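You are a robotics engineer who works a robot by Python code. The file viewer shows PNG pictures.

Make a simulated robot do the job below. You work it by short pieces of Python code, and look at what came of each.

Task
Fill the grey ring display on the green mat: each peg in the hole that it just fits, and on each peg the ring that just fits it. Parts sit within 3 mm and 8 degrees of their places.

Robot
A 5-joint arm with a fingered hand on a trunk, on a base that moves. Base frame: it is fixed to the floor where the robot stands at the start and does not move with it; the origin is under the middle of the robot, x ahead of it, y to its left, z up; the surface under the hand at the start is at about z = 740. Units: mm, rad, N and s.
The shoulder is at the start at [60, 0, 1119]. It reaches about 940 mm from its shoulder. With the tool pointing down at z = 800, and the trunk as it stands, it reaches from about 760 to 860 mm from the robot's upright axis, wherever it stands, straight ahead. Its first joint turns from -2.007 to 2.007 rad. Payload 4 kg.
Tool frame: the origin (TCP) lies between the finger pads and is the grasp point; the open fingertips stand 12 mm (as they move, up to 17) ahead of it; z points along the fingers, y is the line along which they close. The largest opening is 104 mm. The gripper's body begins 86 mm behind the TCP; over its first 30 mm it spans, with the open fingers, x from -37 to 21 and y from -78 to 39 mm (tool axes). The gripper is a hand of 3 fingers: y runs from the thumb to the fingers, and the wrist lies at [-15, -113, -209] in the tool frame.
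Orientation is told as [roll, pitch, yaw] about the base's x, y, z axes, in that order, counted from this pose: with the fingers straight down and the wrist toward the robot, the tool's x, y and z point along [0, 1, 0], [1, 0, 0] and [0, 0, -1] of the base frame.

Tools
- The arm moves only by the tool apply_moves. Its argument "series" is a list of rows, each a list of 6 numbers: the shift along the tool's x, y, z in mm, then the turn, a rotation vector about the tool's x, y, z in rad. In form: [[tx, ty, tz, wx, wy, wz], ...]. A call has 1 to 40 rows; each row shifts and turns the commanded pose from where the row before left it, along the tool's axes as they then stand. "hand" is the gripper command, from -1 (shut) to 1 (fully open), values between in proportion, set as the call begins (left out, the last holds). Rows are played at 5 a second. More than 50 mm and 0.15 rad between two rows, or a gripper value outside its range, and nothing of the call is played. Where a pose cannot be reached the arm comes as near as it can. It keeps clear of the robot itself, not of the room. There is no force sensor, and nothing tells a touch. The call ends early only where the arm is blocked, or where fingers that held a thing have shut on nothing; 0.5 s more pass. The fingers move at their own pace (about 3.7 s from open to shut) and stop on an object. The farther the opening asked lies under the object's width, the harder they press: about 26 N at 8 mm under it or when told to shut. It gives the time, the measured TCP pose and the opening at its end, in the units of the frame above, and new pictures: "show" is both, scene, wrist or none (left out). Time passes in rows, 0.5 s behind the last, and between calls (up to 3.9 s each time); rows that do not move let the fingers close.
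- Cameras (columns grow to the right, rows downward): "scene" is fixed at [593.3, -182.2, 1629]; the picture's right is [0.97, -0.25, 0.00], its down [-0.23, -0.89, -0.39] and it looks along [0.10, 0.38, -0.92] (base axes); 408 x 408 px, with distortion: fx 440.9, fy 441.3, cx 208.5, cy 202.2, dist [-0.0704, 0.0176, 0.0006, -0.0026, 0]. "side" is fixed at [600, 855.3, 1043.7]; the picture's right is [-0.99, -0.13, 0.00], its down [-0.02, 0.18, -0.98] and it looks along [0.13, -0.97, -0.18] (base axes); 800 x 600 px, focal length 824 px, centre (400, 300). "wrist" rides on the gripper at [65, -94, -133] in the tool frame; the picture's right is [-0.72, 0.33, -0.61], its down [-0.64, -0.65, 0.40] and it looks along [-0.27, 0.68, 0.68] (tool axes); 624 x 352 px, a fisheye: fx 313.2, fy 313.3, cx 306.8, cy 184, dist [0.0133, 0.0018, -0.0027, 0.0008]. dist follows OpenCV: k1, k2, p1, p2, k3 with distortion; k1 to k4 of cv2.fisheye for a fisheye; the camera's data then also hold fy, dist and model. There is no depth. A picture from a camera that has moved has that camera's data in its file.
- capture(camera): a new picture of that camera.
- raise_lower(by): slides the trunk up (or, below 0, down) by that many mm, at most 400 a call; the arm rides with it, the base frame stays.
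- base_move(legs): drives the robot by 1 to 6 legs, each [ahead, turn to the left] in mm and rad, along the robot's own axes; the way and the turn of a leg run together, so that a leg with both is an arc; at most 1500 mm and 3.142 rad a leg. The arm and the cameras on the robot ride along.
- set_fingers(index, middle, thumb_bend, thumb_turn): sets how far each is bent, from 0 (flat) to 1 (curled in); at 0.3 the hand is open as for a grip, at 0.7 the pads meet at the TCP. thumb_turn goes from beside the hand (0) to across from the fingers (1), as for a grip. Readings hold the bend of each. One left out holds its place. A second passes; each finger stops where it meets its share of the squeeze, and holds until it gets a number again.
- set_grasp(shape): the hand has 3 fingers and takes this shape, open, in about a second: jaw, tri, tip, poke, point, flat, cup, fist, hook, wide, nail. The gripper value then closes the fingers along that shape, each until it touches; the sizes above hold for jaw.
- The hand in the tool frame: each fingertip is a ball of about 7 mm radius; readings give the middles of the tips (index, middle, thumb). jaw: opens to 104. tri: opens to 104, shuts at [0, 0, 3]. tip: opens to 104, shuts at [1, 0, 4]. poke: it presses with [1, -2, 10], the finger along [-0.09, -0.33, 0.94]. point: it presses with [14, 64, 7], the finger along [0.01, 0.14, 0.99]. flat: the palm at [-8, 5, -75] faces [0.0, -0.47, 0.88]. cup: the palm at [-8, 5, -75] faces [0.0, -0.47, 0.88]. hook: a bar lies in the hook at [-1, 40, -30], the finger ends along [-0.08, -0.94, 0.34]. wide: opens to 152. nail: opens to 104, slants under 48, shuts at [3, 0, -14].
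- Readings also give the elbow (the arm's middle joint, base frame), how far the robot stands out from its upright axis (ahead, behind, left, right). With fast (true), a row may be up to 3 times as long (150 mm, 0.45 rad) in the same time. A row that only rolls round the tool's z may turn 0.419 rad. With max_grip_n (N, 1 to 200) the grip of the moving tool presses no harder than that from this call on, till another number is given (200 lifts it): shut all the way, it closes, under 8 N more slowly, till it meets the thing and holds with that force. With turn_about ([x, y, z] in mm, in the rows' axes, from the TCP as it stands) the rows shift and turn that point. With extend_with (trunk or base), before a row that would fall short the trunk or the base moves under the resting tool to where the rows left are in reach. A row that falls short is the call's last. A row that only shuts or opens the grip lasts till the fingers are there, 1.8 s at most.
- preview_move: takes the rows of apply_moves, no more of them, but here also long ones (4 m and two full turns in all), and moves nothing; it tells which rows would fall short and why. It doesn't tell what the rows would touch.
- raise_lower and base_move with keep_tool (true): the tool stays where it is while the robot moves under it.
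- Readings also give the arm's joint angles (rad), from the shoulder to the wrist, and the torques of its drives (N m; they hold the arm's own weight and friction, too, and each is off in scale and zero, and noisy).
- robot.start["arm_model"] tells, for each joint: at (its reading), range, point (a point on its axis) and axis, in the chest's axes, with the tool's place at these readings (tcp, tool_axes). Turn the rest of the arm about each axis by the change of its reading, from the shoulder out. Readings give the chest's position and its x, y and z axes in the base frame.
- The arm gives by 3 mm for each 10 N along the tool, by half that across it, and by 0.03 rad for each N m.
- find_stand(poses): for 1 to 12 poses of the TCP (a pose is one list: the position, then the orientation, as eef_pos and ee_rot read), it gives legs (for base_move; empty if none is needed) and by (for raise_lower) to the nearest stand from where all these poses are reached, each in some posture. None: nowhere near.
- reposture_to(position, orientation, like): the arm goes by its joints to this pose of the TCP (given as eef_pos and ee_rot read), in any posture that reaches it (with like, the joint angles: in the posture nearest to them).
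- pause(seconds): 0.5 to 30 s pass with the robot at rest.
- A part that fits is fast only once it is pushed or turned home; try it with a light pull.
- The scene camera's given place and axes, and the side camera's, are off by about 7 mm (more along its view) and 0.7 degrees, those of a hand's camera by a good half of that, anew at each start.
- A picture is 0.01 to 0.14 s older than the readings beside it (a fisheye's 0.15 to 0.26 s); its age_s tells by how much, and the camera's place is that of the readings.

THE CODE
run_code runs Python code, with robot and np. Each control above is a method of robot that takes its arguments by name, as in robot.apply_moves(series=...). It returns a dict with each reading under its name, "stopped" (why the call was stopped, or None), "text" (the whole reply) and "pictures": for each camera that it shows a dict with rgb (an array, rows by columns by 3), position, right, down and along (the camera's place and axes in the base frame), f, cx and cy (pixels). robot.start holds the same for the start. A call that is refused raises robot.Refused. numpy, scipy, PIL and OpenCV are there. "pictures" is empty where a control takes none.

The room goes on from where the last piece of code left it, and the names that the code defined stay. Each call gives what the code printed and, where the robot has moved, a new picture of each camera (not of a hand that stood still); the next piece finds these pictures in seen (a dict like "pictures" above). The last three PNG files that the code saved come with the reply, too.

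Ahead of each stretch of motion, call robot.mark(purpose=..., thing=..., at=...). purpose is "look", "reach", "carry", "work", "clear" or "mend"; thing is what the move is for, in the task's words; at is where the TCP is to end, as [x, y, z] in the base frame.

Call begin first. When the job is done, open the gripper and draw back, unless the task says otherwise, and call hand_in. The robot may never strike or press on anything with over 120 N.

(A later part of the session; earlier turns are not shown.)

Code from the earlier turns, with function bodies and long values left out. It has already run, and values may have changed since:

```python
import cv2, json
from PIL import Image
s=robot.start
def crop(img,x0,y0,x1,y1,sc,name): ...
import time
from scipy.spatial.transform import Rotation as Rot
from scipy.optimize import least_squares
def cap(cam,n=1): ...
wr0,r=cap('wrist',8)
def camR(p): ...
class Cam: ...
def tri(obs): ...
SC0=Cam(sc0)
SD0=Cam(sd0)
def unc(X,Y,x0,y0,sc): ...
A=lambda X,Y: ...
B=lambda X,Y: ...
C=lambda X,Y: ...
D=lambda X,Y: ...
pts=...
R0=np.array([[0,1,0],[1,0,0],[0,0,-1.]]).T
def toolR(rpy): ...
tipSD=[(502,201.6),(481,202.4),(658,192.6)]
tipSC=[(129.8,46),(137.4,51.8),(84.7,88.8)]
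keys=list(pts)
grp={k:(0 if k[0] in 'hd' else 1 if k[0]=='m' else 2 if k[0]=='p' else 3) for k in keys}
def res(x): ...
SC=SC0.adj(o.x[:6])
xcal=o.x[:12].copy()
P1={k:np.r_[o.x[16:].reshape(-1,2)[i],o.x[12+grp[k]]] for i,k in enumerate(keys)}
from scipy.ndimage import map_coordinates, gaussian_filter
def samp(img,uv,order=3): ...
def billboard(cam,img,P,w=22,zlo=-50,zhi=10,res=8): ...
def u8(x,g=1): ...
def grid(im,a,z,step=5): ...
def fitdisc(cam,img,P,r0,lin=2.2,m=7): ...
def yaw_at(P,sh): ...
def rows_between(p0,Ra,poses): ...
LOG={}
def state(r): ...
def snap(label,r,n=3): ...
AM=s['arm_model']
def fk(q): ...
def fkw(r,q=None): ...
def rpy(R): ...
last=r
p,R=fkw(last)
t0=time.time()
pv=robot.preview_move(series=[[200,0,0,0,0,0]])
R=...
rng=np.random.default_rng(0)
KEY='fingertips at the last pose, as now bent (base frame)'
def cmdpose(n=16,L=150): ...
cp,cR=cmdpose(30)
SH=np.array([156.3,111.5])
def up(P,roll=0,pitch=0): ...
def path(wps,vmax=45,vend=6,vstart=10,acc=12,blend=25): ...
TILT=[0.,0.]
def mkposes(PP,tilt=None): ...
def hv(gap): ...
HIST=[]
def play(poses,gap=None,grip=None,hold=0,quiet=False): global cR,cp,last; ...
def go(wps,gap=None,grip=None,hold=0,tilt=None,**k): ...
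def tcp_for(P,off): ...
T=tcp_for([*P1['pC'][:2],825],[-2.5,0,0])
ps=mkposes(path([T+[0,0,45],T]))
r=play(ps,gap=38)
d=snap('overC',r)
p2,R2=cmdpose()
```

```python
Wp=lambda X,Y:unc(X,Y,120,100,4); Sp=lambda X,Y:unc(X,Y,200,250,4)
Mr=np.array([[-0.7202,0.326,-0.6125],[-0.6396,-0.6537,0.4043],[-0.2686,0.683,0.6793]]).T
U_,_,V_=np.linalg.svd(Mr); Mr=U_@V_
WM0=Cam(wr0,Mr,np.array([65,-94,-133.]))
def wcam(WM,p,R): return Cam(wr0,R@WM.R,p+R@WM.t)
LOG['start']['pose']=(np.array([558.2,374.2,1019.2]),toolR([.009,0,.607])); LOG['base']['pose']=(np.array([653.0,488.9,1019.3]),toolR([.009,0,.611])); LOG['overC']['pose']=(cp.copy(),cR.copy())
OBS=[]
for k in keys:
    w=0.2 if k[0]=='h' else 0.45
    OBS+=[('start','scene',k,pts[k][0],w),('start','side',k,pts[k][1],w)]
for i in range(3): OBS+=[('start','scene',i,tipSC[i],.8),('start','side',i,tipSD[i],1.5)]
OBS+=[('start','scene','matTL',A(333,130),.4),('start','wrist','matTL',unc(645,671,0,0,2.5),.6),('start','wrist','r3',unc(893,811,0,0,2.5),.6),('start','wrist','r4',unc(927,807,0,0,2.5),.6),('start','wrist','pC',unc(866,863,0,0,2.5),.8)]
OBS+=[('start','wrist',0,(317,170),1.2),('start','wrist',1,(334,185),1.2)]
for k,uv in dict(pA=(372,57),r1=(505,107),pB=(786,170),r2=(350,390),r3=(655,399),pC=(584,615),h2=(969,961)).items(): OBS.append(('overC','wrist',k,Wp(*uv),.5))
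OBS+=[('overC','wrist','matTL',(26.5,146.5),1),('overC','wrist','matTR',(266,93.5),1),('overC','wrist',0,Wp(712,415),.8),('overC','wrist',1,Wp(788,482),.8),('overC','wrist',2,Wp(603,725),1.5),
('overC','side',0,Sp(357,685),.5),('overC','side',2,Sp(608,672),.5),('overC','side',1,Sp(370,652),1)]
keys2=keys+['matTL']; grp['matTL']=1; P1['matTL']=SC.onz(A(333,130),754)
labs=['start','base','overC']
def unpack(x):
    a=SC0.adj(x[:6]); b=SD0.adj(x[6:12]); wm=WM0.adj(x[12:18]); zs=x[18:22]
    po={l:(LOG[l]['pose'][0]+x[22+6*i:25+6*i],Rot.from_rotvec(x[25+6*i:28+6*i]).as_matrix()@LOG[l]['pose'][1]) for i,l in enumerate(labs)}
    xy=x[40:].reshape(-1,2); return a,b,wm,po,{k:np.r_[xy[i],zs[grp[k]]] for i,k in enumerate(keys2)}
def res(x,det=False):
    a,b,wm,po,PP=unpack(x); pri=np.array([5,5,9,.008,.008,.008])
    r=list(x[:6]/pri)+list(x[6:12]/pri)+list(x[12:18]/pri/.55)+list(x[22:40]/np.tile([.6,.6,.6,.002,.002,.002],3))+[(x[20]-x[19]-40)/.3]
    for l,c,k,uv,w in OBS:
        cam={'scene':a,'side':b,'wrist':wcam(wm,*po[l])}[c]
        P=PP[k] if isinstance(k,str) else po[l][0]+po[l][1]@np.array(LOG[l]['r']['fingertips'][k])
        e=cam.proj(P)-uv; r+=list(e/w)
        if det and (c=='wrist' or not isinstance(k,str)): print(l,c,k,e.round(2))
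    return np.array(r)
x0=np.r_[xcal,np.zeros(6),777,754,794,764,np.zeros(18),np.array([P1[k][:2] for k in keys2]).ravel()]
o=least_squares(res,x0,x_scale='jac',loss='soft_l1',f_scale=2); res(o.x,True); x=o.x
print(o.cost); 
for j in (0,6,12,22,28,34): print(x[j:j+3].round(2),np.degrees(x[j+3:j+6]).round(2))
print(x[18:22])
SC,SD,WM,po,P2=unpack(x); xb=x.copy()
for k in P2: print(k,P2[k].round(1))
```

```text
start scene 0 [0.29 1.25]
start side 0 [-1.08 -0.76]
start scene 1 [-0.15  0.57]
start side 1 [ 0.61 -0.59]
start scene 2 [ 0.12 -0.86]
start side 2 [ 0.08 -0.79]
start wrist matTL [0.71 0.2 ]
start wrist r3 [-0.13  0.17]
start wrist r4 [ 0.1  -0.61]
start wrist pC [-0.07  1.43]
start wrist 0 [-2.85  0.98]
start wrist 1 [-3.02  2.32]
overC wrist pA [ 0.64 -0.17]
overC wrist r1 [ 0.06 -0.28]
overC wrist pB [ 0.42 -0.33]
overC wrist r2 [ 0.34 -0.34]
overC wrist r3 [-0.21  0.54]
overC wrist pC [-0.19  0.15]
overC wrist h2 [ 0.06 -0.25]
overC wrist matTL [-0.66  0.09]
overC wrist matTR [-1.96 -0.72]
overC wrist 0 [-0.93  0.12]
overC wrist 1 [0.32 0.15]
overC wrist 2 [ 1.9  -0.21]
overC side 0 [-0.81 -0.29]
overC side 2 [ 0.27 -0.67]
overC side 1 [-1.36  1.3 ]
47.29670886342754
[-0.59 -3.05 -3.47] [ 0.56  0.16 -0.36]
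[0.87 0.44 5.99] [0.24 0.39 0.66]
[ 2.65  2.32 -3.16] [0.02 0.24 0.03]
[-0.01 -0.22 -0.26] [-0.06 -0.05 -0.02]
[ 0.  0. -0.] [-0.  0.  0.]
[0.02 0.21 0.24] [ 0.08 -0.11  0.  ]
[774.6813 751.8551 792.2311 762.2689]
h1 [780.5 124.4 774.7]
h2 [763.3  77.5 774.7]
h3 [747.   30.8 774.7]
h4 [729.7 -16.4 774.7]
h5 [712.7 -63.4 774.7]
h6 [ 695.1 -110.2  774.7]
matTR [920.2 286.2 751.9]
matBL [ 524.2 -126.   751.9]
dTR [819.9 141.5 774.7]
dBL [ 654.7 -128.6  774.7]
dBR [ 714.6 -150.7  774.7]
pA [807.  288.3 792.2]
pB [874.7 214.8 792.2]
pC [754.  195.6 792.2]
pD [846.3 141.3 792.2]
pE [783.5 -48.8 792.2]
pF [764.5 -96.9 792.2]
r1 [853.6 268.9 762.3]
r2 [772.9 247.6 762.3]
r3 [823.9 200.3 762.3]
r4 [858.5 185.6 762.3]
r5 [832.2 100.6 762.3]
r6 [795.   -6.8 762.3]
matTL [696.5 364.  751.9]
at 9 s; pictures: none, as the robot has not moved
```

```python
DIA=dict(pA=22,pB=20,pC=24,pD=16,pE=18,pF=14,h1=20,h2=14,h3=24,h4=18,h5=22,h6=16,r1=24,r2=20,r3=22,r4=14,r5=16,r6=18)
PEGS=['pA','pB','pC','pD','pE','pF']; RINGS=['r%d'%i for i in range(1,7)]; HOLES=['h%d'%i for i in range(1,7)]
HOLE_OF={k:[h for h in HOLES if DIA[h]==DIA[k]][0] for k in PEGS+RINGS}; PEG_OF={k:[h for h in PEGS if DIA[h]==DIA[k]][0] for k in HOLES+RINGS}
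ar=lambda *a:np.array(a,float)
W={'SC':xb[:6].copy(),'SD':xb[6:12].copy(),'WM':xb[12:18].copy(),'zm':ar(752.1),'zd':ar(774.7),'hr':ar(10),'peg':ar(14,26,40,3.5),'ring':ar(.3,2.2),'hole':ar(.2),'tipr':ar(7.3,7.3,7.8)}
for k in PEGS+RINGS+HOLES: W[k]=P2[k][:2].copy()
W['disp']=ar(*np.mean([P2[h][:2] for h in HOLES],0),np.arctan2(*(P2['h1']-P2['h6'])[[1,0]]),155,32)
W['mat']=ar(*(P2['matTR']+P2['matBL'])[:2]/2,1.2325,259.5,118.5)
for l in labs: W['pose_'+l]=np.zeros(6); LOG[l]['where']={k:'mat' for k in PEGS+RINGS}
WHERE={k:'mat' for k in PEGS+RINGS}
def snap(label,r,n=3):
    d=dict(r=state(r),pose=(cp.copy(),cR.copy()),where=dict(WHERE))
    for c in('scene','side','wrist'): d[c]=cap(c,n)[0]
    LOG[label]=d; W['pose_'+label]=np.zeros(6); return d
Z=ar(0,0,1)
def rv(v): return cv2.Rodrigues(np.asarray(v,float))[0]
def hpose(W,l): x=W['pose_'+l]; return LOG[l]['pose'][0]+x[:3],rv(x[3:])@LOG[l]['pose'][1]
def getcam(W,l,c): return SC0.adj(W['SC']) if c=='scene' else SD0.adj(W['SD']) if c=='side' else wcam(WM0.adj(W['WM']),*hpose(W,l))
def objpose(W,l,k):
    """centre of the underside and the axis"""
    w=LOG[l]['where'][k]
    if w=='mat': return np.r_[W[k],W['zm']],Z
    if w=='gone': return None
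    x=W[w]
    if w.startswith('hand'):
        p,R=hpose(W,l); a=ar(x[3],x[4],-1); return p+R@x[:3],R@a/np.linalg.norm(a)
    a=ar(x[3],x[4],1); return x[:3],a/np.linalg.norm(a)
def cr(a,b): return ar(a[1]*b[2]-a[2]*b[1],a[2]*b[0]-a[0]*b[2],a[0]*b[1]-a[1]*b[0])
def frame(c,a,e):
    v=e-c; v=v-a*(v@a); D=np.linalg.norm(v); u=v/D; return u,cr(a,u),D
def circ(c,a,r,e,a0=0,a1=360,n=24):
    u,w,D=frame(c,a,e); th=np.radians(a0+(np.arange(n)+.5)/n*(a1-a0))[:,None]
    return c+r*(np.cos(th)*u+np.sin(th)*w),-np.sin(th)*u+np.cos(th)*w
def sil(c,a,r,e,z0,z1,n=5):
    u,w,D=frame(c,a,e); cs=min(r/D,.99); sn=(1-cs*cs)**.5; z=np.linspace(z0,z1,n)[:,None]
    return np.r_[c+r*(cs*u+sn*w)+z*a,c+r*(cs*u-sn*w)+z*a],np.r_[np.tile(a,(n,1)),np.tile(-a,(n,1))]
def sph(c,r,e,dirn,a0=-75,a1=75,n=12):
    v=e-c; D=np.linalg.norm(v); v/=D; u=dirn-v*(dirn@v); u/=np.linalg.norm(u); w=cr(v,u); th=np.radians(np.linspace(a0,a1,n))[:,None]
    return c+v*r*r/D+r*(1-r*r/D/D)**.5*(np.cos(th)*u+np.sin(th)*w),-np.sin(th)*u+np.cos(th)*w
def rect(x,z,step=12):
    t=ar(np.cos(x[2]),np.sin(x[2]),0); n=ar(t[1],-t[0],0); c=ar(x[0],x[1],z); P=[];T=[]
    for a,b,la,lb,m in((t,n,x[3],x[4],24),(-t,-n,x[3],x[4],24),(-n,t,x[4],x[3],8),(n,-t,x[4],x[3],8)):
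        P.append(c+b*lb+a*la*np.linspace(-.9,.9,m)[:,None]); T.append(np.tile(a,(m,1)))
    return np.vstack(P),np.vstack(T)
def dmove(W,l,P):
    k=LOG[l].get('dm')
    if not k: return P
    x=W[k]; c=np.r_[W['disp'][:2],0]; return (P-c)@rv([0,0,x[2]]).T+c+ar(x[0],x[1],0)
def prim(W,l,k,e):
    if k in PEGS:
        c,a=objpose(W,l,k); r=DIA[k]/2; z1,z2,z3,dc=W['peg']; 
        L=[sil(c,a,r,e,2.5,z1-1),sil(c,a,r+dc,e,z1+1.5,z2-1.5),sil(c,a,r,e,z2+5,z3-2.5,4),circ(c+a*(z3-.4),a,r-.55,e,100,260,12),circ(c+a*.7,a,r-.2,e,-80,80,12),circ(c+a*(z1+.2),a,r+dc,e,-80,80,12)]
        return np.vstack([q[0] for q in L]),np.vstack([q[1] for q in L])
    if k in RINGS:
        c,a=objpose(W,l,k); r=DIA[k]/2; h=W['hr'][0]
        L=[circ(c+a*h,a,r+W['ring'].mean(),e,n=32),sil(c,a,r+W['ring'][1],e,h*.35,h*.8,3)]
        return np.vstack([q[0] for q in L]),np.vstack([q[1] for q in L])
    if k in HOLES: return circ(dmove(W,l,np.r_[W[k],W['zd']]),Z,DIA[k]/2+W['hole'][0],e,n=28)
    if k=='disp': P,T=rect(W['disp'],W['zd'][0]); return dmove(W,l,P),T
    if k=='mat': return rect(W['mat'],W['zm'][0])
    i=int(k[1]); p,R=hpose(W,l); f=np.array(LOG[l]['r']['fingertips'][i]); sg=1 if i==2 else -1
    return sph(p+R@f,W['tipr'][i],e,R@ar(0,sg*.8,1),-60,60)
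def occluders(W,l):
    Cy=[]
    for k in PEGS+RINGS:
        o=objpose(W,l,k)
        if o is None: continue
        c,a=o; r=DIA[k]/2
        if k in PEGS: Cy+=[(k,c,a,r,0,40),(k,c,a,r+3.5,14,26)]
        else: Cy.append((k,c,a,r+2.2,0,W['hr'][0]))
    p,R=hpose(W,l); F=np.array(LOG[l]['r']['fingertips']); Ca=[]
    for i,ch in enumerate([[(F[0],7.5),(F[0]+(3,9,-15),9),(F[0]+(8,16,-39),9.5),((15,33,-82),10)],[(F[1],7.5),(F[1]+(-1,13,-12),9),(F[1]+(-3,28,-36),9.5),((-15,35,-85),10)],[(F[2],8),(F[2]+(0,-9,-20),10),((3,-22+F[2][1]*.65,-52),13),((3,-28,-80),18),((3,-25,-100),18)]]):
        for (a,ra),(b,rb) in zip(ch[:-1],ch[1:]):
            for t in np.linspace(0,1,6): Ca.append(('f%d'%i if ra<8.5 and t<.5 else 'hand',p+R@((1-t)*np.array(a)+t*np.array(b)),(1-t)*ra+t*rb))
    for t in np.linspace(0,1,12): Ca.append(('hand',p+R@((1-t)*ar(-8,15,-100)+t*ar(-15,-113,-209)),28+14*t))
    el=np.array(LOG[l]['r']['elbow'])
    for t in np.linspace(0,1,12): Ca.append(('hand',(1-t)*(p+R@ar(-15,-113,-209))+t*el,45))
    return Cy,Ca
def visible(W,l,k,P,e,occ,mg):
    Cy,Ca=occ; d=e-P; Ln=np.linalg.norm(d,axis=1); d=d/Ln[:,None]; ok=np.ones(len(P),bool)
    for nm,c,r in Ca:
        if nm==k: continue
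        t=((c-P)*d).sum(1); ds=np.linalg.norm(P+d*t[:,None]-c,axis=1)
        ok&=~((t>-3)&(t<Ln)&(ds<r+(mg if k[0]!='f' else -1)))
    ts=np.arange(1,160,1.); Q=P[:,None]+d[:,None]*ts[None,:,None]
    for nm,c,a,r,z0,z1 in Cy:
        if nm==k and k in RINGS: continue
        m=-.7 if nm==k else mg*.7; h=(Q-c)@a; rr=np.linalg.norm(Q-c-h[...,None]*a,axis=-1)
        ok&=~((rr<r+m)&(h>z0-m)&(h<z1+m)).any(1)
    if k!='disp' and k not in HOLES:
        x=W['disp']; t=ar(np.cos(x[2]),np.sin(x[2])); n=ar(t[1],-t[0]); q=Q[...,:2]-x[:2]
        ok&=~((abs(q@t)<x[3]+mg*.5)&(abs(q@n)<x[4]+mg*.5)&(Q[...,2]<W['zd'][0]+mg*.5)).any(1)
    return ok
from scipy.ndimage import spline_filter
def coef(l,c):
    p=LOG[l][c]
    if 'coef' not in p: 
        im=(p['avg']/255)**1.6; p['coef']=[spline_filter(gaussian_filter(im[...,i],.5),3).astype(np.float32) for i in range(3)]
    return p['coef']
def edges(W,l,c,ks,w=2.5):
    cam=getcam(W,l,c); occ=occluders(W,l); co=coef(l,c); H_,W_=co[0].shape; out=[]
    for k in ks:
        if k in PEGS+RINGS and LOG[l]['where'][k]=='gone': continue
        P,T=prim(W,l,k,cam.t); u=cam.proj(P); t=cam.proj(P+T*.05)-u; t/=np.linalg.norm(t,axis=1,keepdims=True); n=np.stack([t[:,1],-t[:,0]],-1)
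        mmpx=np.linalg.norm(P.mean(0)-cam.t)/cam.f
        ok=visible(W,l,k,P,cam.t,occ,2*mmpx)&(u[:,0]>4)&(u[:,0]<W_-5)&(u[:,1]>4)&(u[:,1]<H_-5)&(((P-cam.t)@cam.R)[:,2]>0)
        if not ok.any(): continue
        ss=np.arange(-w-2,w+2.01,.1); q=u[:,None]+n[:,None]*ss[None,:,None]
        pr=np.stack([map_coordinates(cc,[q[...,1],q[...,0]],order=3,prefilter=False,mode='nearest') for cc in co],-1)
        g=np.gradient(pr,.1,axis=1); G=np.sqrt((g**2).sum(-1)+(4*(g[...,0]-g[...,2])**2 if k in PEGS else 0))
        ridge=np.zeros(len(P),bool)
        if k in RINGS: ridge[:32]=True
        if k=='mat': ridge[:]=True
        if ridge.any():
            m=pr.mean(-1) if k!='mat' else pr[...,0]; sh_=18 if c=='wrist' and k!='mat' else 14; Rg=m-.5*(np.roll(m,sh_,1)+np.roll(m,-sh_,1)); G[ridge]=Rg[ridge]
        pk=(G>=np.roll(G,1,1))&(G>=np.roll(G,-1,1))&(abs(ss)<=w); sc_=np.where(pk,G*np.exp(-.5*(ss/w)**2),0); j=sc_.argmax(1); i=np.arange(len(P))
        st=sc_[i,j]/(pr.mean((1,2))+.02); ok&=st>.10
        if ok.any(): out.append(dict(l=l,c=c,k=k,ok=ok,u=(u+n*ss[j][:,None])[ok],n=n[ok],w=(np.clip(st/.4,.3,1)*np.where(ridge,.5,1)*(.5 if k in('disp','mat') else 1))[ok]))
    return out
def eres(W,E,cams=None):
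    cam=getcam(W,E['l'],E['c']); P,T=prim(W,E['l'],E['k'],cam.t)
    return ((cam.proj(P[E['ok']])-E['u'])*E['n']).sum(1)
def deps(E):
    l,c,k=E['l'],E['c'],E['k']; d={dict(scene='SC',side='SD',wrist='WM')[c],k}
    if c=='wrist' or k[0]=='f': d|={'pose_'+l}
    if k[0]=='f': d|={'tipr'}
    if k in PEGS+RINGS:
        w=LOG[l]['where'][k]; d|={'zm'} if w=='mat' else {w}; d|={'peg'} if k in PEGS else {'ring','hr'}
        if w.startswith('hand'): d|={'pose_'+l}
    if k in HOLES or k=='disp': d|={'zd','hole',LOG[l].get('dm')}
    if k=='mat': d|={'zm'}
    return d
def solve(W,ES,free,sig=.35,it=6,extra=None):
    """free: name -> (prior mean or None, sigma)"""
    names=list(free); off=np.cumsum([0]+[len(W[n]) for n in names]); N=off[-1]
    mu=np.concatenate([W[n] if free[n][0] is None else np.broadcast_to(free[n][0],W[n].shape) for n in names]); sg=np.concatenate([np.broadcast_to(free[n][1],W[n].shape) for n in names]).astype(float)
    for _ in range(it):
        x=np.concatenate([W[n] for n in names]); H=np.diag(1/sg**2); b=(x-mu)/sg**2; allr=[]
        for E in ES+([extra] if extra else []):
            fn=(lambda W:eres(W,E)) if isinstance(E,dict) else E
            r0=fn(W); J=np.zeros((len(r0),N)); dp=deps(E) if isinstance(E,dict) else set(names)
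            for i,n in enumerate(names):
                if n in dp:
                    for j in range(len(W[n])):
                        h=1e-5; W[n][j]+=h; J[:,off[i]+j]=(fn(W)-r0)/h; W[n][j]-=h
            if isinstance(E,dict): wt=E['w']**2/sig**2/(1+(r0/(1.3*sig))**2); allr.append(r0)
            else: wt=np.ones(len(r0))
            H+=J.T@(J*wt[:,None]); b+=J.T@(wt*r0)
        dx=-np.linalg.solve(H,b)
        for i,n in enumerate(names): W[n]=W[n]+dx[off[i]:off[i+1]]
    sd=np.sqrt(np.diag(np.linalg.inv(H))); allr=np.concatenate(allr)
    return {n:sd[off[i]:off[i+1]] for i,n in enumerate(names)},np.median(abs(allr)),len(allr)
def overlay(l,c,box,sc,ES,name=None,g=.75):
    x0,y0,x1,y1=[int(v) for v in box]; x0=max(x0,0);y0=max(y0,0); im=cv2.resize(u8(LOG[l][c]['avg'][y0:y1,x0:x1],g),None,fx=sc,fy=sc,interpolation=cv2.INTER_CUBIC); cam=getcam(W,l,c)
    f=lambda u:tuple(int(round(v*16)) for v in ((u[0]-x0+.5)*sc-.5,(u[1]-y0+.5)*sc-.5))
    for E in ES:
        if E['l']==l and E['c']==c:
            P,T=prim(W,l,E['k'],cam.t)
            for a,b in zip(cam.proj(P[E['ok']]),E['u']): cv2.circle(im,f(b),24,(255,0,0),-1,cv2.LINE_AA,4); cv2.circle(im,f(a),20,(0,255,0),-1,cv2.LINE_AA,4)
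    if name: Image.fromarray(im).save(name)
    return im
TIPS=['f0','f1','f2']; ALL=PEGS+RINGS+HOLES+['disp','mat']+TIPS
pri=np.array([5,5,9,.008,.008,.008]); PP_=ar(.5,.5,.5,.002,.002,.002)
def colin(W):
    Hh=np.array([W[h] for h in HOLES]); d=np.diff(Hh,axis=0); return np.r_[(d-d.mean(0)).ravel()/.1,(np.linalg.norm(d.mean(0))-50)/.05]
free={'SC':(0,pri),'SD':(0,pri),'WM':(0,pri*.55),'zm':(None,3),'zd':(None,3),'hr':(None,2),'peg':(None,.5),'ring':(None,.2),'hole':(None,.3),'tipr':(None,.5),'disp':(None,ar(2,2,.02,2,2)),'mat':(None,ar(2,2,.02,3,3))}
for k in PEGS+RINGS+HOLES: free[k]=(None,3)
for l in labs: free['pose_'+l]=(0,PP_)
W['mat'][3:]-=1.2
t0=time.time()
for w in (2.5,1.8,1.3):
    ES=edges(W,'start','scene',ALL,min(w,1.5))+edges(W,'start','side',ALL,w)+edges(W,'start','wrist',ALL,w+1)+edges(W,'overC','wrist',ALL,w)+edges(W,'overC','side',TIPS,w)+edges(W,'base','side',TIPS,w*2)
    sd,m,n=solve(W,ES,free,it=4,extra=colin); print(m,n,time.time()-t0)
np.set_printoptions(precision=3,suppress=True,linewidth=160)
for k in free: print(k,W[k],sd[k])
overlay('overC','wrist',(120,80,420,352),5,ES,'a.png'); overlay('start','side',(130,340,480,570),4,ES,'b.png')
Image.fromarray(np.vstack([overlay('overC','side',(250,380,400,440),8,ES),overlay('base','side',(220,150,520,250),4,ES),overlay('start','side',(450,160,690,230),5,ES)])).save('c.png')
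```

```text
0.17694428532980858 2094 1.047410249710083
0.17568305688482666 2083 1.9726145267486572
0.1857181158622832 2060 2.896183490753174
SC [-5.191 -3.103 -3.315  0.009  0.01  -0.007] [1.513 1.818 0.871 0.002 0.002 0.001]
SD [2.679 1.187 7.344 0.005 0.003 0.014] [0.676 0.357 0.593 0.    0.001 0.001]
WM [ 1.812  2.138 -0.422 -0.002  0.008 -0.003] [0.298 0.281 0.268 0.002 0.002 0.001]
zm [752.933] [0.371]
zd [774.631] [0.353]
hr [8.277] [0.09]
peg [13.96  26.006 39.831  3.463] [0.077 0.5   0.079 0.035]
ring [0.317 1.915] [0.102 0.053]
hole [-0.155] [0.037]
tipr [6.863 6.825 8.013] [0.083 0.09  0.079]
disp [739.108   5.626   1.222 155.203  32.394] [0.479 0.524 0.002 0.364 0.175]
mat [723.713  78.387   1.233 257.503 118.46 ] [0.525 0.626 0.002 0.558 0.374]
pA [808.736 286.43 ] [0.314 0.368]
pB [877.118 212.893] [0.366 0.414]
pC [755.09 194.2 ] [0.32  0.345]
pD [848.159 139.977] [0.386 0.424]
pE [785.941 -49.821] [0.507 0.475]
pF [766.642 -98.976] [0.547 0.499]
r1 [855.545 267.334] [0.356 0.409]
r2 [774.888 245.755] [0.328 0.356]
r3 [826.183 199.004] [0.371 0.398]
r4 [860.628 183.628] [0.392 0.471]
r5 [833.473  98.403] [0.442 0.486]
r6 [796.153  -9.117] [0.493 0.502]
h1 [782.339 123.124] [0.375 0.405]
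h2 [765.264  76.191] [0.396 0.404]
h3 [748.233  29.254] [0.429 0.416]
h4 [731.178 -17.689] [0.464 0.433]
h5 [714.075 -64.653] [0.502 0.452]
h6 [ 696.978 -111.608] [0.547 0.47 ]
pose_start [-0.179  0.338 -0.93  -0.001 -0.002 -0.002] [0.306 0.394 0.304 0.001 0.001 0.001]
pose_base [-0.567  0.329  0.001  0.    -0.001 -0.001] [0.337 0.441 0.305 0.002 0.001 0.002]
pose_overC [ 0.682 -0.556  0.924  0.    -0.001  0.002] [0.31  0.35  0.338 0.002 0.001 0.001]
at 9 s; pictures: a.png, b.png, c.png
```

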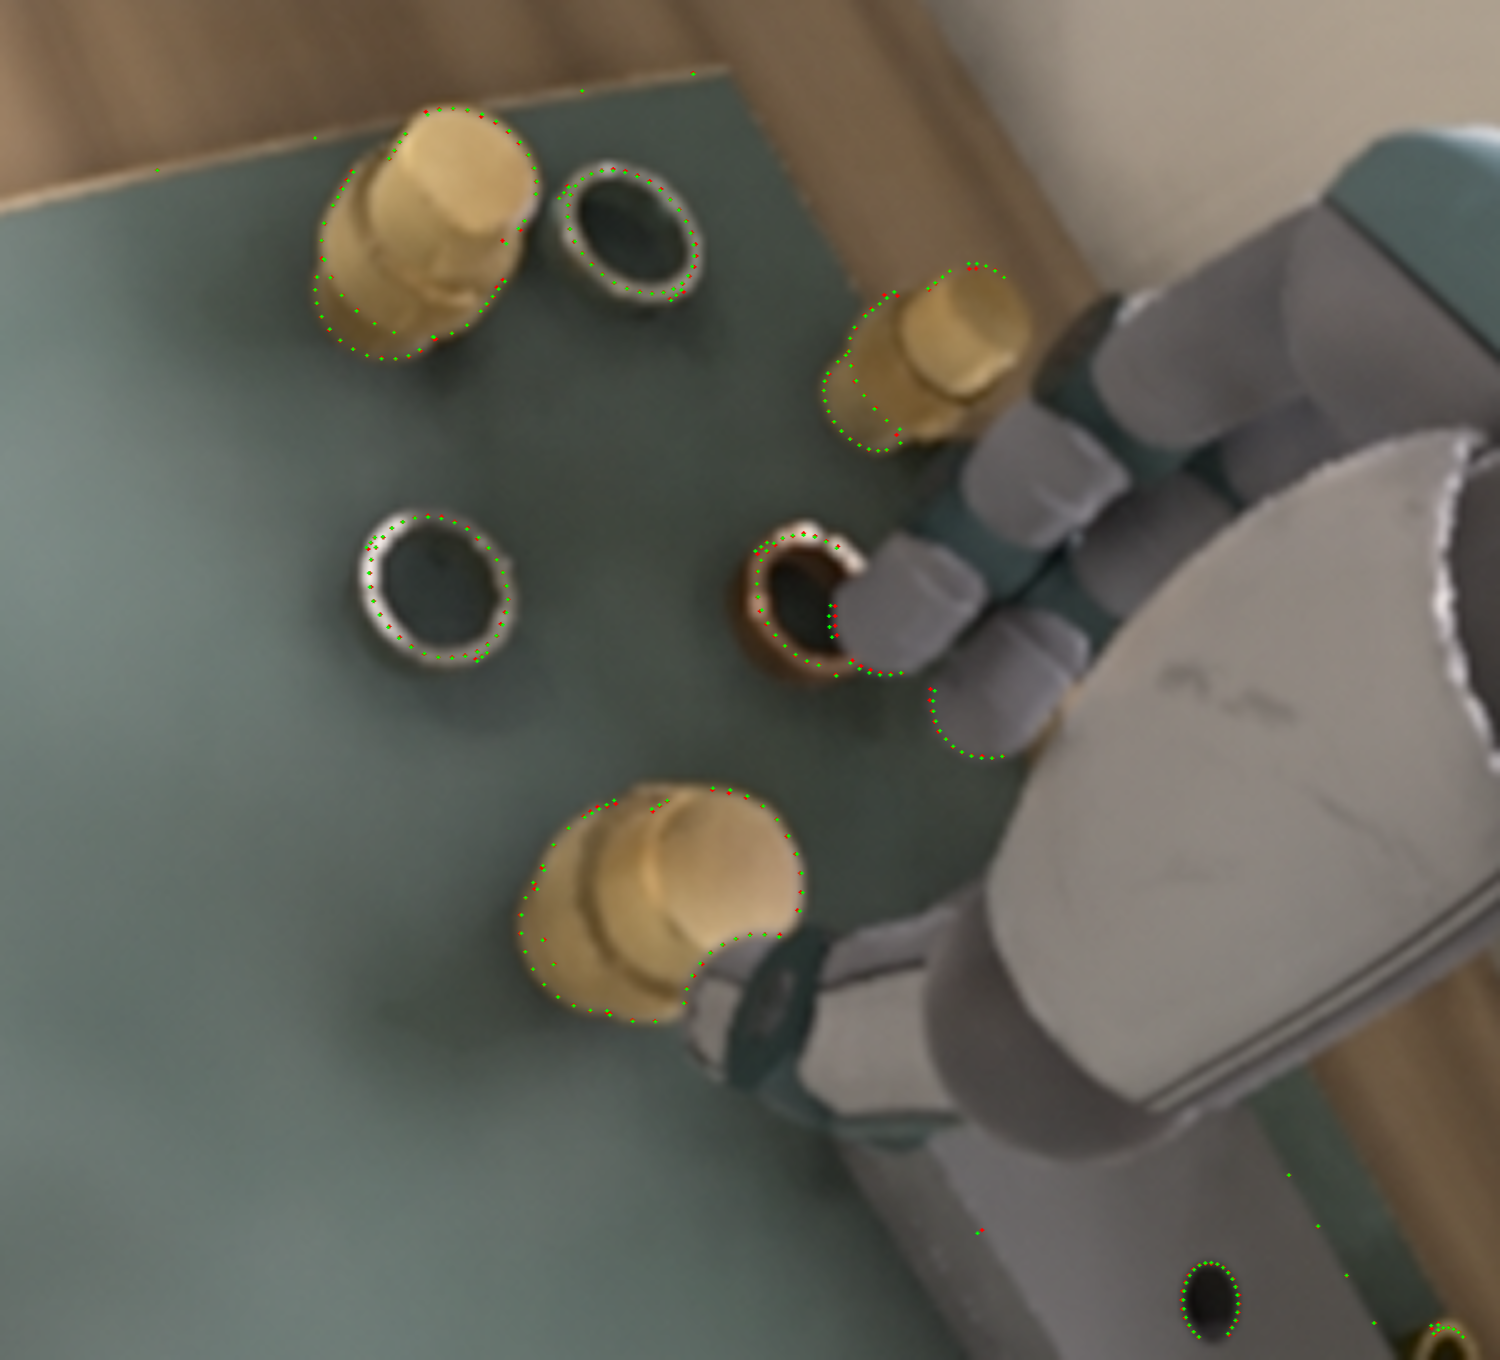

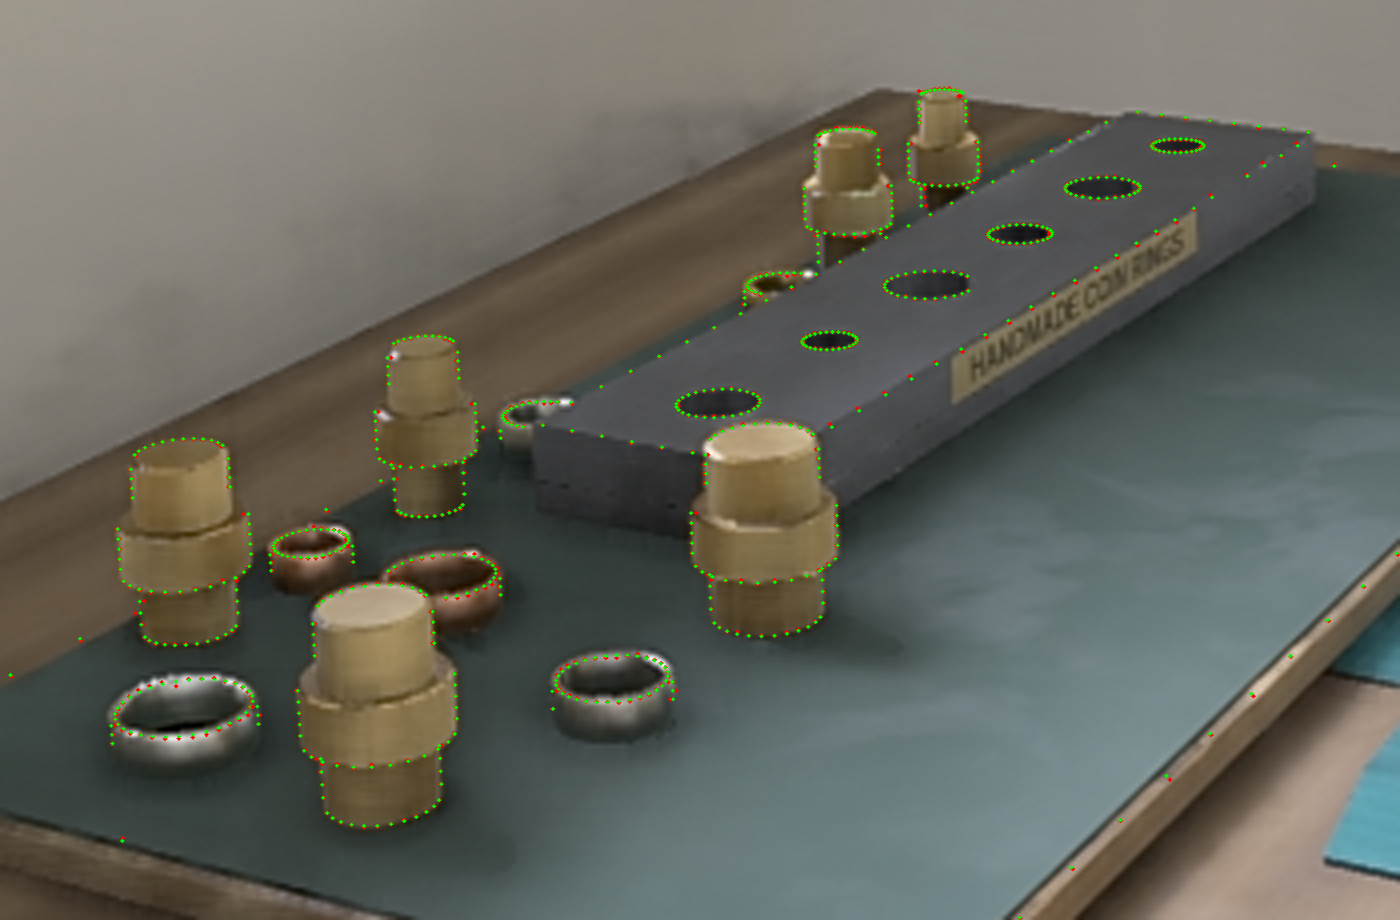

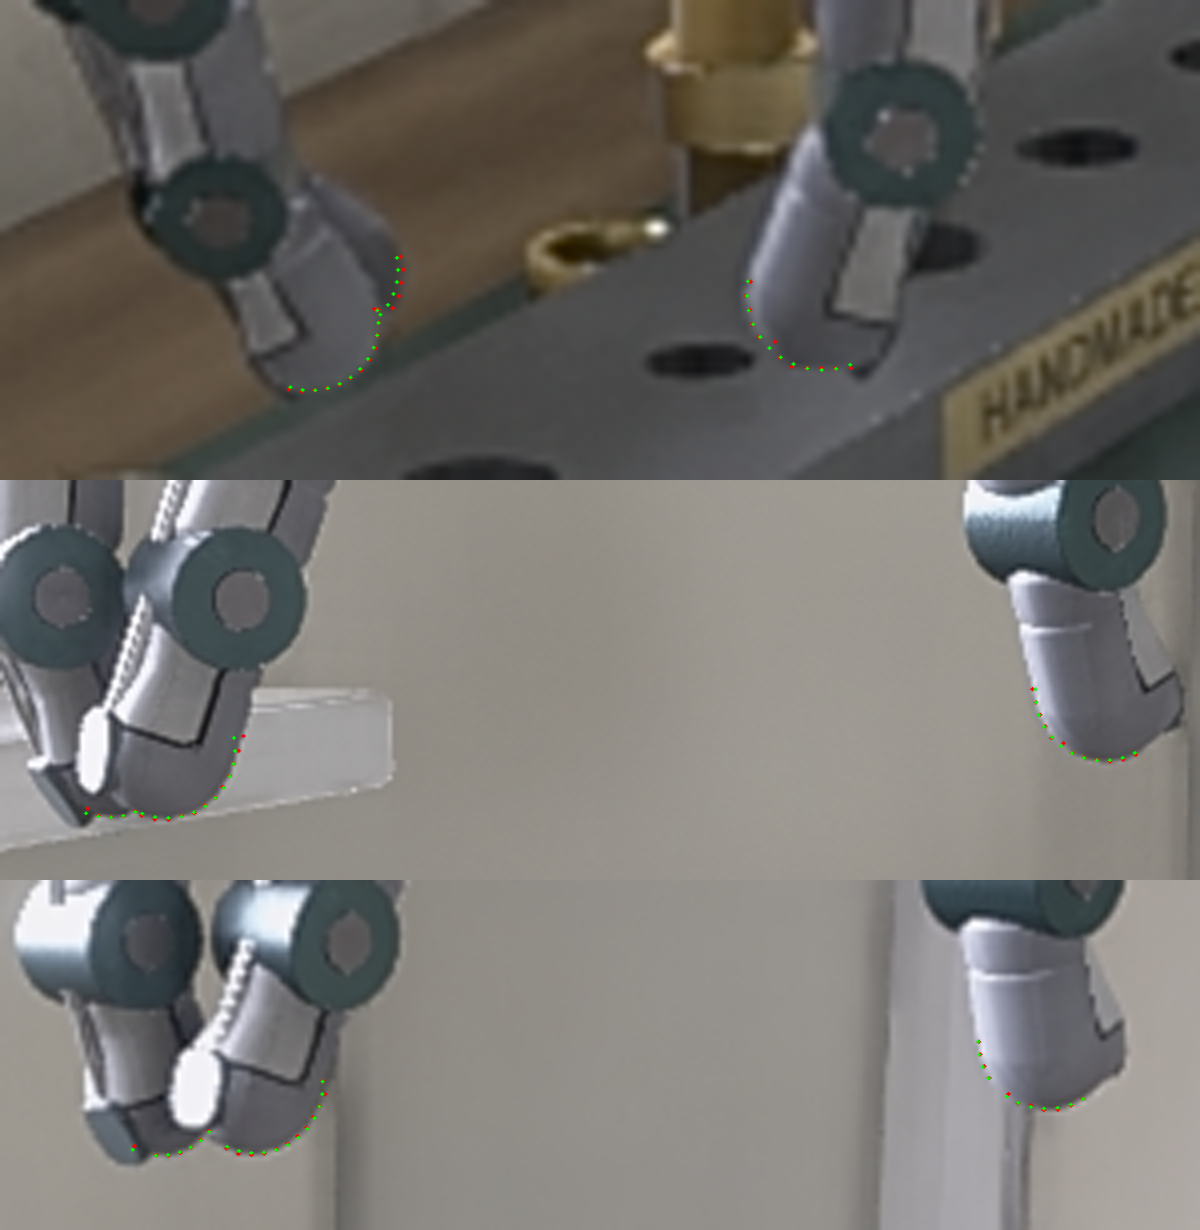

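```python
ESALL=list(ES)
def grip_off(R): return ar(-2.05,-.65+(((R+8)**2-2.05**2)**.5-((R+6.9)**2-8.75**2)**.5)/2,3.7)
def locate(l,extra_free={},cams=('wrist','side'),ws=(2.5,1.6,1.2),show=True):
    fr={'pose_'+l:(0,ar(1,1,1,.003,.003,.003))}; fr.update(extra_free)
    for w in ws:
        E=[]
        for c in cams: E+=edges(W,l,c,ALL,w)
        E=[e for e in E if deps(e)&set(fr)]
        sd,m,n=solve(W,E,fr,it=4)
    LOG[l]['E']=E; LOG[l]['free']=fr
    if show:
        for k in fr: print(k,W[k],'+-',sd[k])
        print('fit',round(m,2),n)
    return E
def views(l,P=None,E=None):
    E=LOG[l].get('E',[]) if E is None else E
    if P is None: P=hpose(W,l)[0]-[0,0,20]
    u=getcam(W,l,'wrist').proj(P); u[1]=min(u[1],352-66); a=overlay(l,'wrist',(u[0]-65,u[1]-65,u[0]+65,u[1]+65),6,E)
    u=getcam(W,l,'side').proj(P); b=overlay(l,'side',(u[0]-48,u[1]-48,u[0]+48,u[1]+48),8,E)
    Image.fromarray(np.hstack([a[:768,:768],b[:768,:768]])).save('a.png')
def intool(l,P): p,R=hpose(W,l); return R.T@(np.array(P)-p)
BIAS=W['pose_overC'][:3].copy()
T=tcp_for([*W['pC'],W['zm'][0]+34],grip_off(12))-BIAS
r=go([T],vmax=14); snap('atC',r); locate('atC'); print(intool('atC',[*W['pC'],W['zm'][0]+34]),grip_off(12)); views('atC')
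```

```text
t 9.7 n 3 cmd [753.3 196.7 789.7] err [ 0.  -0.4 -0.3] [ 0.002  0.002 -0.003] gap 36.5 [0.55, 0.55, 0.56, 1.0] [[6.7, 25.8, 3.9], [-10.8, 26.0, 3.8], [0.0, -27.2, 3.2]] tq [1.04, -19.75, 0.12, -6.36, -0.08, -0.74, 0.15]
pose_atC [ 0.346 -1.029  2.764  0.001  0.     0.002] +- [0.062 0.055 0.08  0.001 0.001 0.001]
fit 0.24 316
[-1.628  1.304  5.539] [-2.05   0.921  3.7  ]
at 10 s; pictures: scene, wrist, side, a.png
```

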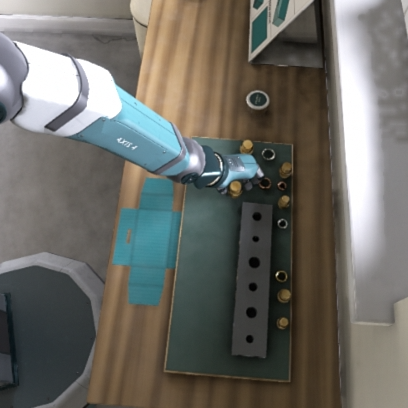

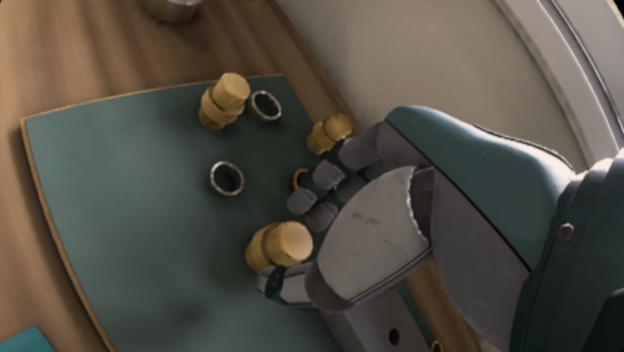

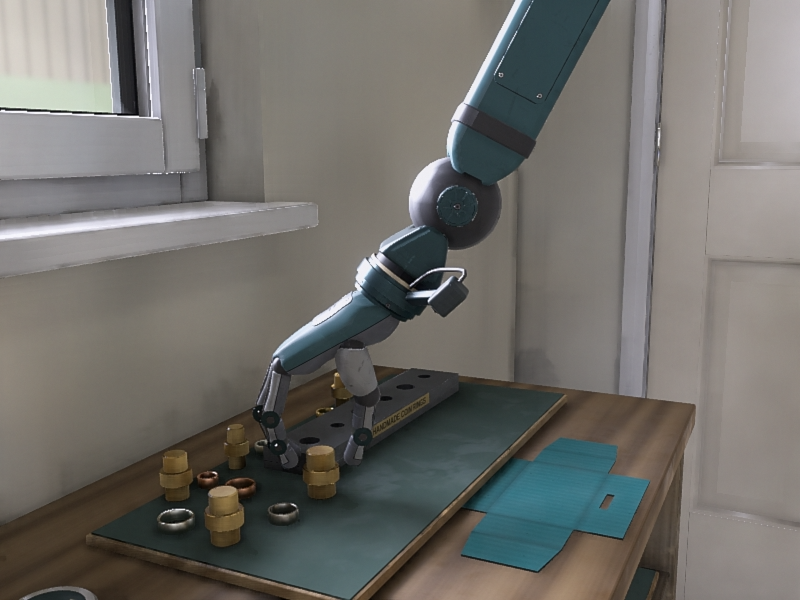

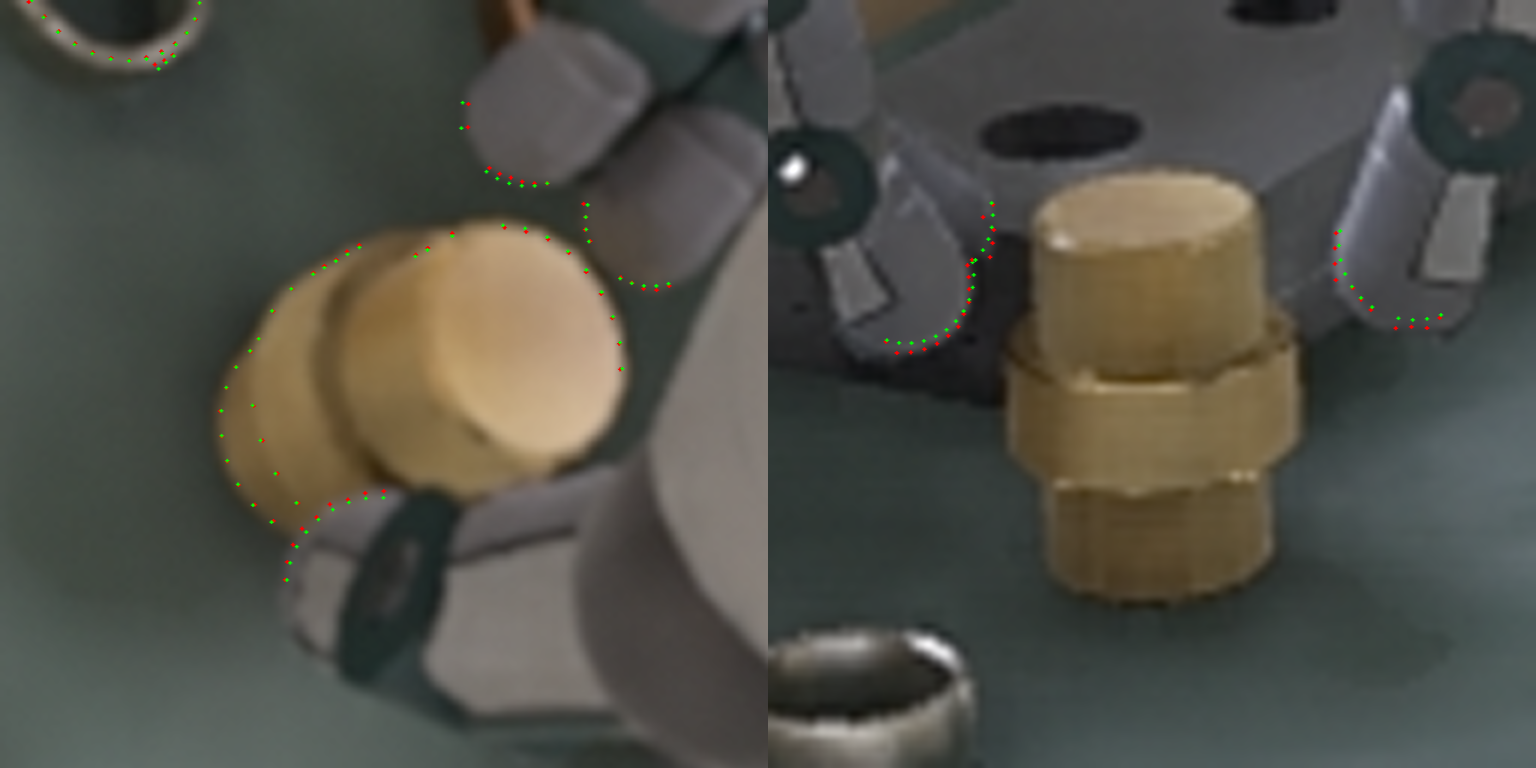

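```python
for k in('ISC','ISD','IWM'): W[k]=np.zeros(4)
def intr(c,x):
    c.f*=1+x[0]; c.fy*=1+x[0]; c.cx+=x[1]; c.cy+=x[2]
    if c.d is not None: c.d=c.d.copy(); c.d[0]+=x[3]
    return c
def getcam(W,l,c): return intr(SC0.adj(W['SC']),W['ISC']) if c=='scene' else intr(SD0.adj(W['SD']),W['ISD']) if c=='side' else intr(wcam(WM0.adj(W['WM']),*hpose(W,l)),W['IWM'])
deps0=deps
def deps(E): return deps0(E)|{dict(scene='ISC',side='ISD',wrist='IWM')[E['c']]}
for k in('ISC','ISD','IWM'): free[k]=(0,ar(.01,2,2,.005))
VIEWS=[('start','scene',ALL),('start','side',ALL),('start','wrist',ALL),('overC','wrist',ALL),('overC','side',TIPS),('base','side',TIPS),('atC','wrist',ALL),('atC','side',TIPS)]
free['pose_atC']=(0,PP_)
def refit(ws=(2,1.5,1.2),show=True):
    global ESALL
    for w in ws:
        ESALL=sum([edges(W,l,c,ks,min(w,1.5) if c=='scene' else w) for l,c,ks in VIEWS],[])
        sd,m,n=solve(W,ESALL,free,it=5,extra=colin)
    print(m,n)
    if show:
        for k in free: print(k,W[k],sd[k])
refit()
print(intool('atC',[*W['pC'],W['zm'][0]+34]),grip_off(12)); views('atC',E=ESALL); overlay('atC','wrist',(0,50,460,352),3,ESALL,'b.png');
```

```text
0.19268143129058848 2373
SC [-6.77  -2.503 -1.309  0.007  0.008 -0.006] [1.55  1.973 5.039 0.003 0.004 0.001]
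SD [2.249 1.314 7.561 0.002 0.004 0.014] [0.676 0.373 1.382 0.002 0.002 0.001]
WM [ 1.842  1.924 -2.5   -0.     0.004 -0.002] [0.285 0.332 0.713 0.003 0.003 0.001]
zm [752.325] [0.324]
zd [774.056] [0.308]
hr [8.318] [0.085]
peg [14.032 26.006 39.825  3.494] [0.074 0.5   0.083 0.032]
ring [0.404 1.887] [0.088 0.048]
hole [-0.12] [0.034]
tipr [6.675 6.751 8.095] [0.077 0.082 0.071]
disp [738.74    6.254   1.221 155.275  32.356] [0.434 0.488 0.002 0.374 0.171]
mat [723.337  79.131   1.233 257.687 118.548] [0.493 0.589 0.002 0.548 0.382]
pA [808.667 287.139] [0.289 0.32 ]
pB [877.068 213.416] [0.343 0.361]
pC [754.798 194.935] [0.276 0.294]
pD [847.997 140.594] [0.346 0.378]
pE [785.491 -49.153] [0.453 0.428]
pF [766.133 -98.308] [0.495 0.454]
r1 [855.609 268.019] [0.34  0.358]
r2 [774.732 246.487] [0.29  0.305]
r3 [826.001 199.537] [0.337 0.343]
r4 [860.487 184.303] [0.365 0.43 ]
r5 [833.235  99.081] [0.401 0.449]
r6 [795.861  -8.387] [0.438 0.463]
h1 [782.06  123.753] [0.328 0.359]
h2 [764.926  76.83 ] [0.345 0.356]
h3 [747.837  29.911] [0.379 0.369]
h4 [730.725 -17.023] [0.416 0.386]
h5 [713.566 -63.981] [0.458 0.405]
h6 [ 696.412 -110.93 ] [0.506 0.426]
pose_start [-0.375  0.449 -1.158 -0.001 -0.001 -0.002] [0.299 0.405 0.294 0.001 0.001 0.001]
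pose_base [-0.568  0.408 -0.299 -0.001  0.    -0.002] [0.328 0.455 0.294 0.002 0.001 0.002]
pose_overC [ 0.582 -0.279  0.057  0.001  0.     0.002] [0.267 0.297 0.289 0.001 0.001 0.001]
ISC [-0.001 -1.547  1.251  0.001] [0.006 1.502 1.246 0.005]
ISD [-0.002 -0.166  2.609  0.   ] [0.002 1.556 1.742 0.005]
IWM [ 0.005 -1.356 -0.425  0.001] [0.003 1.009 1.076 0.004]
pose_atC [ 0.469 -0.61   1.402 -0.    -0.001  0.001] [0.269 0.291 0.295 0.001 0.001 0.001]
[-1.256  0.927  4.787] [-2.05   0.921  3.7  ]
at 10 s; pictures: a.png, b.png
```

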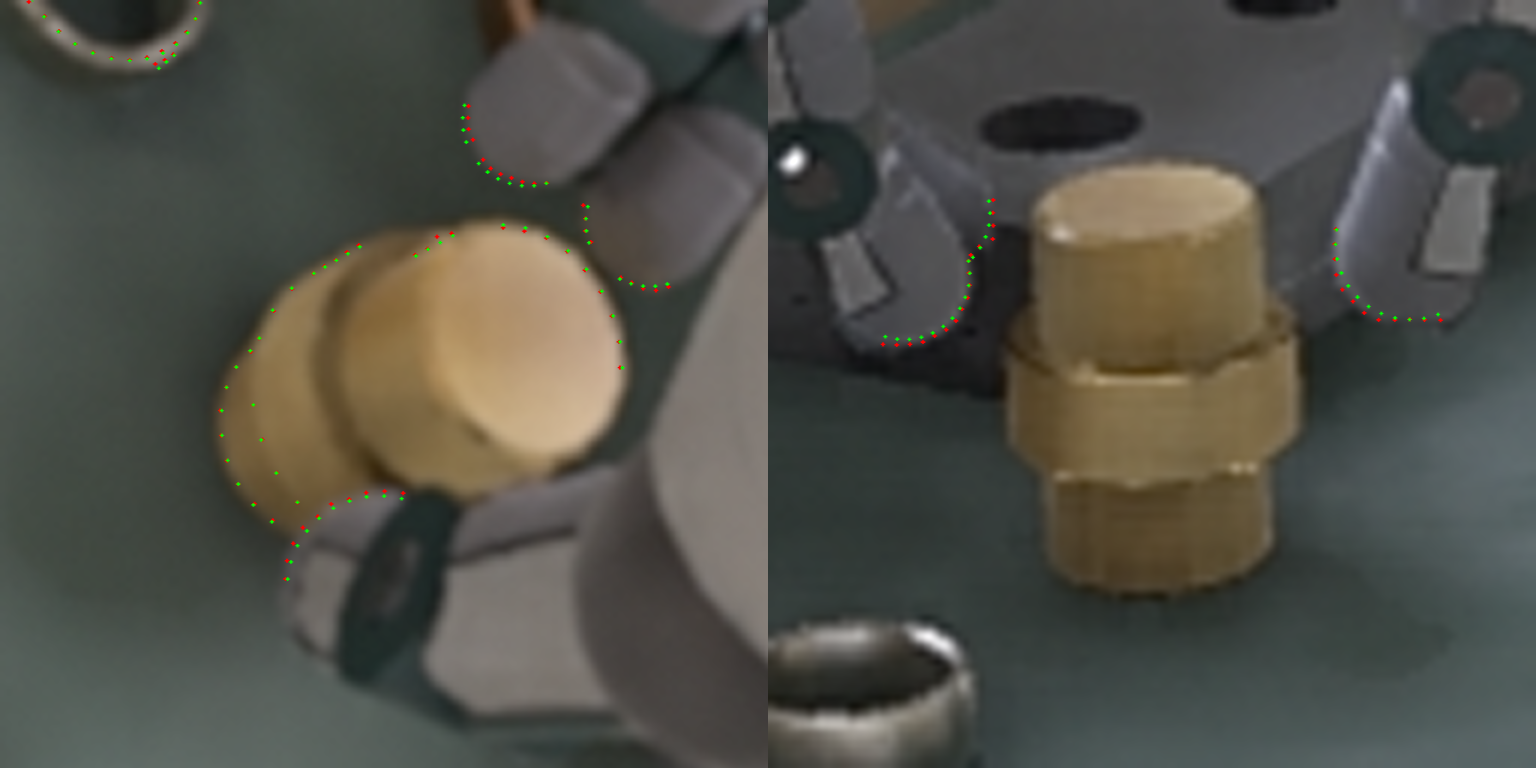

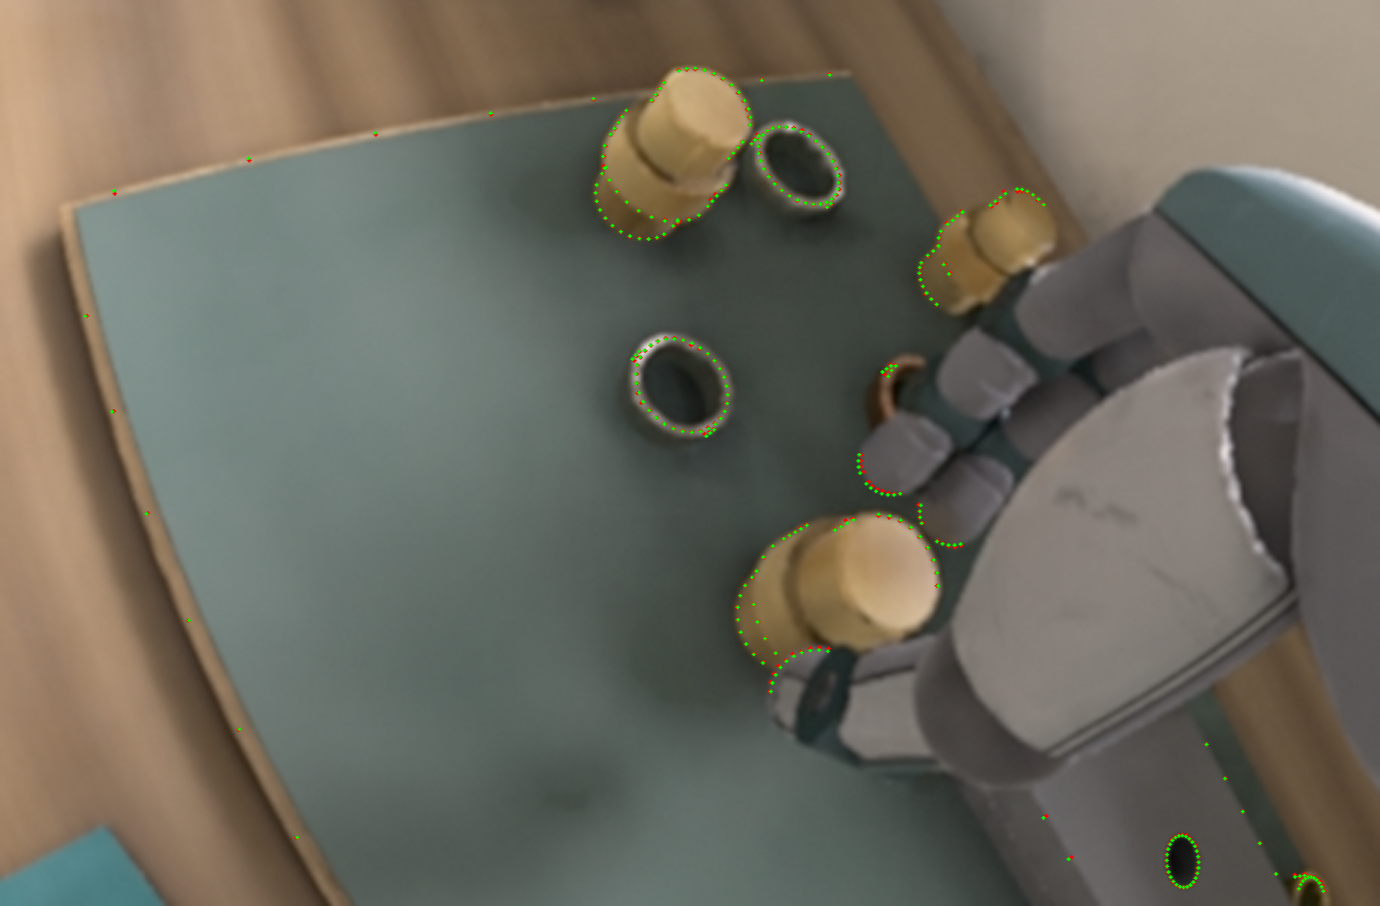

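```python
old=LOG['atC']; snap('atC',last)
g=lambda d,c,b:cv2.cvtColor(d[c]['rgb'],cv2.COLOR_RGB2GRAY).astype(np.float32)[b[1]:b[3],b[0]:b[2]]
print(cv2.phaseCorrelate(g(old,'wrist',(160,60,288,220)),g(LOG['atC'],'wrist',(160,60,288,220))),cv2.phaseCorrelate(g(old,'side',(400,160,496,256)),g(LOG['atC'],'side',(400,160,496,256))))
print(old['wrist']['position'],LOG['atC']['wrist']['position'])
locate('atC'); views('atC')
```

```text
((0.034983821242313695, 0.006042236732440642), 0.9639560393989086) ((-0.003224731669092762, 0.005127496637818751), 0.9971812712028623)
[651.4 249.5 921.9] [651.4 249.5 921.9]
pose_atC [ 0.46  -0.613  1.438 -0.    -0.001  0.001] +- [0.059 0.053 0.073 0.001 0.001 0.001]
fit 0.21 322
at 10 s; pictures: a.png
```

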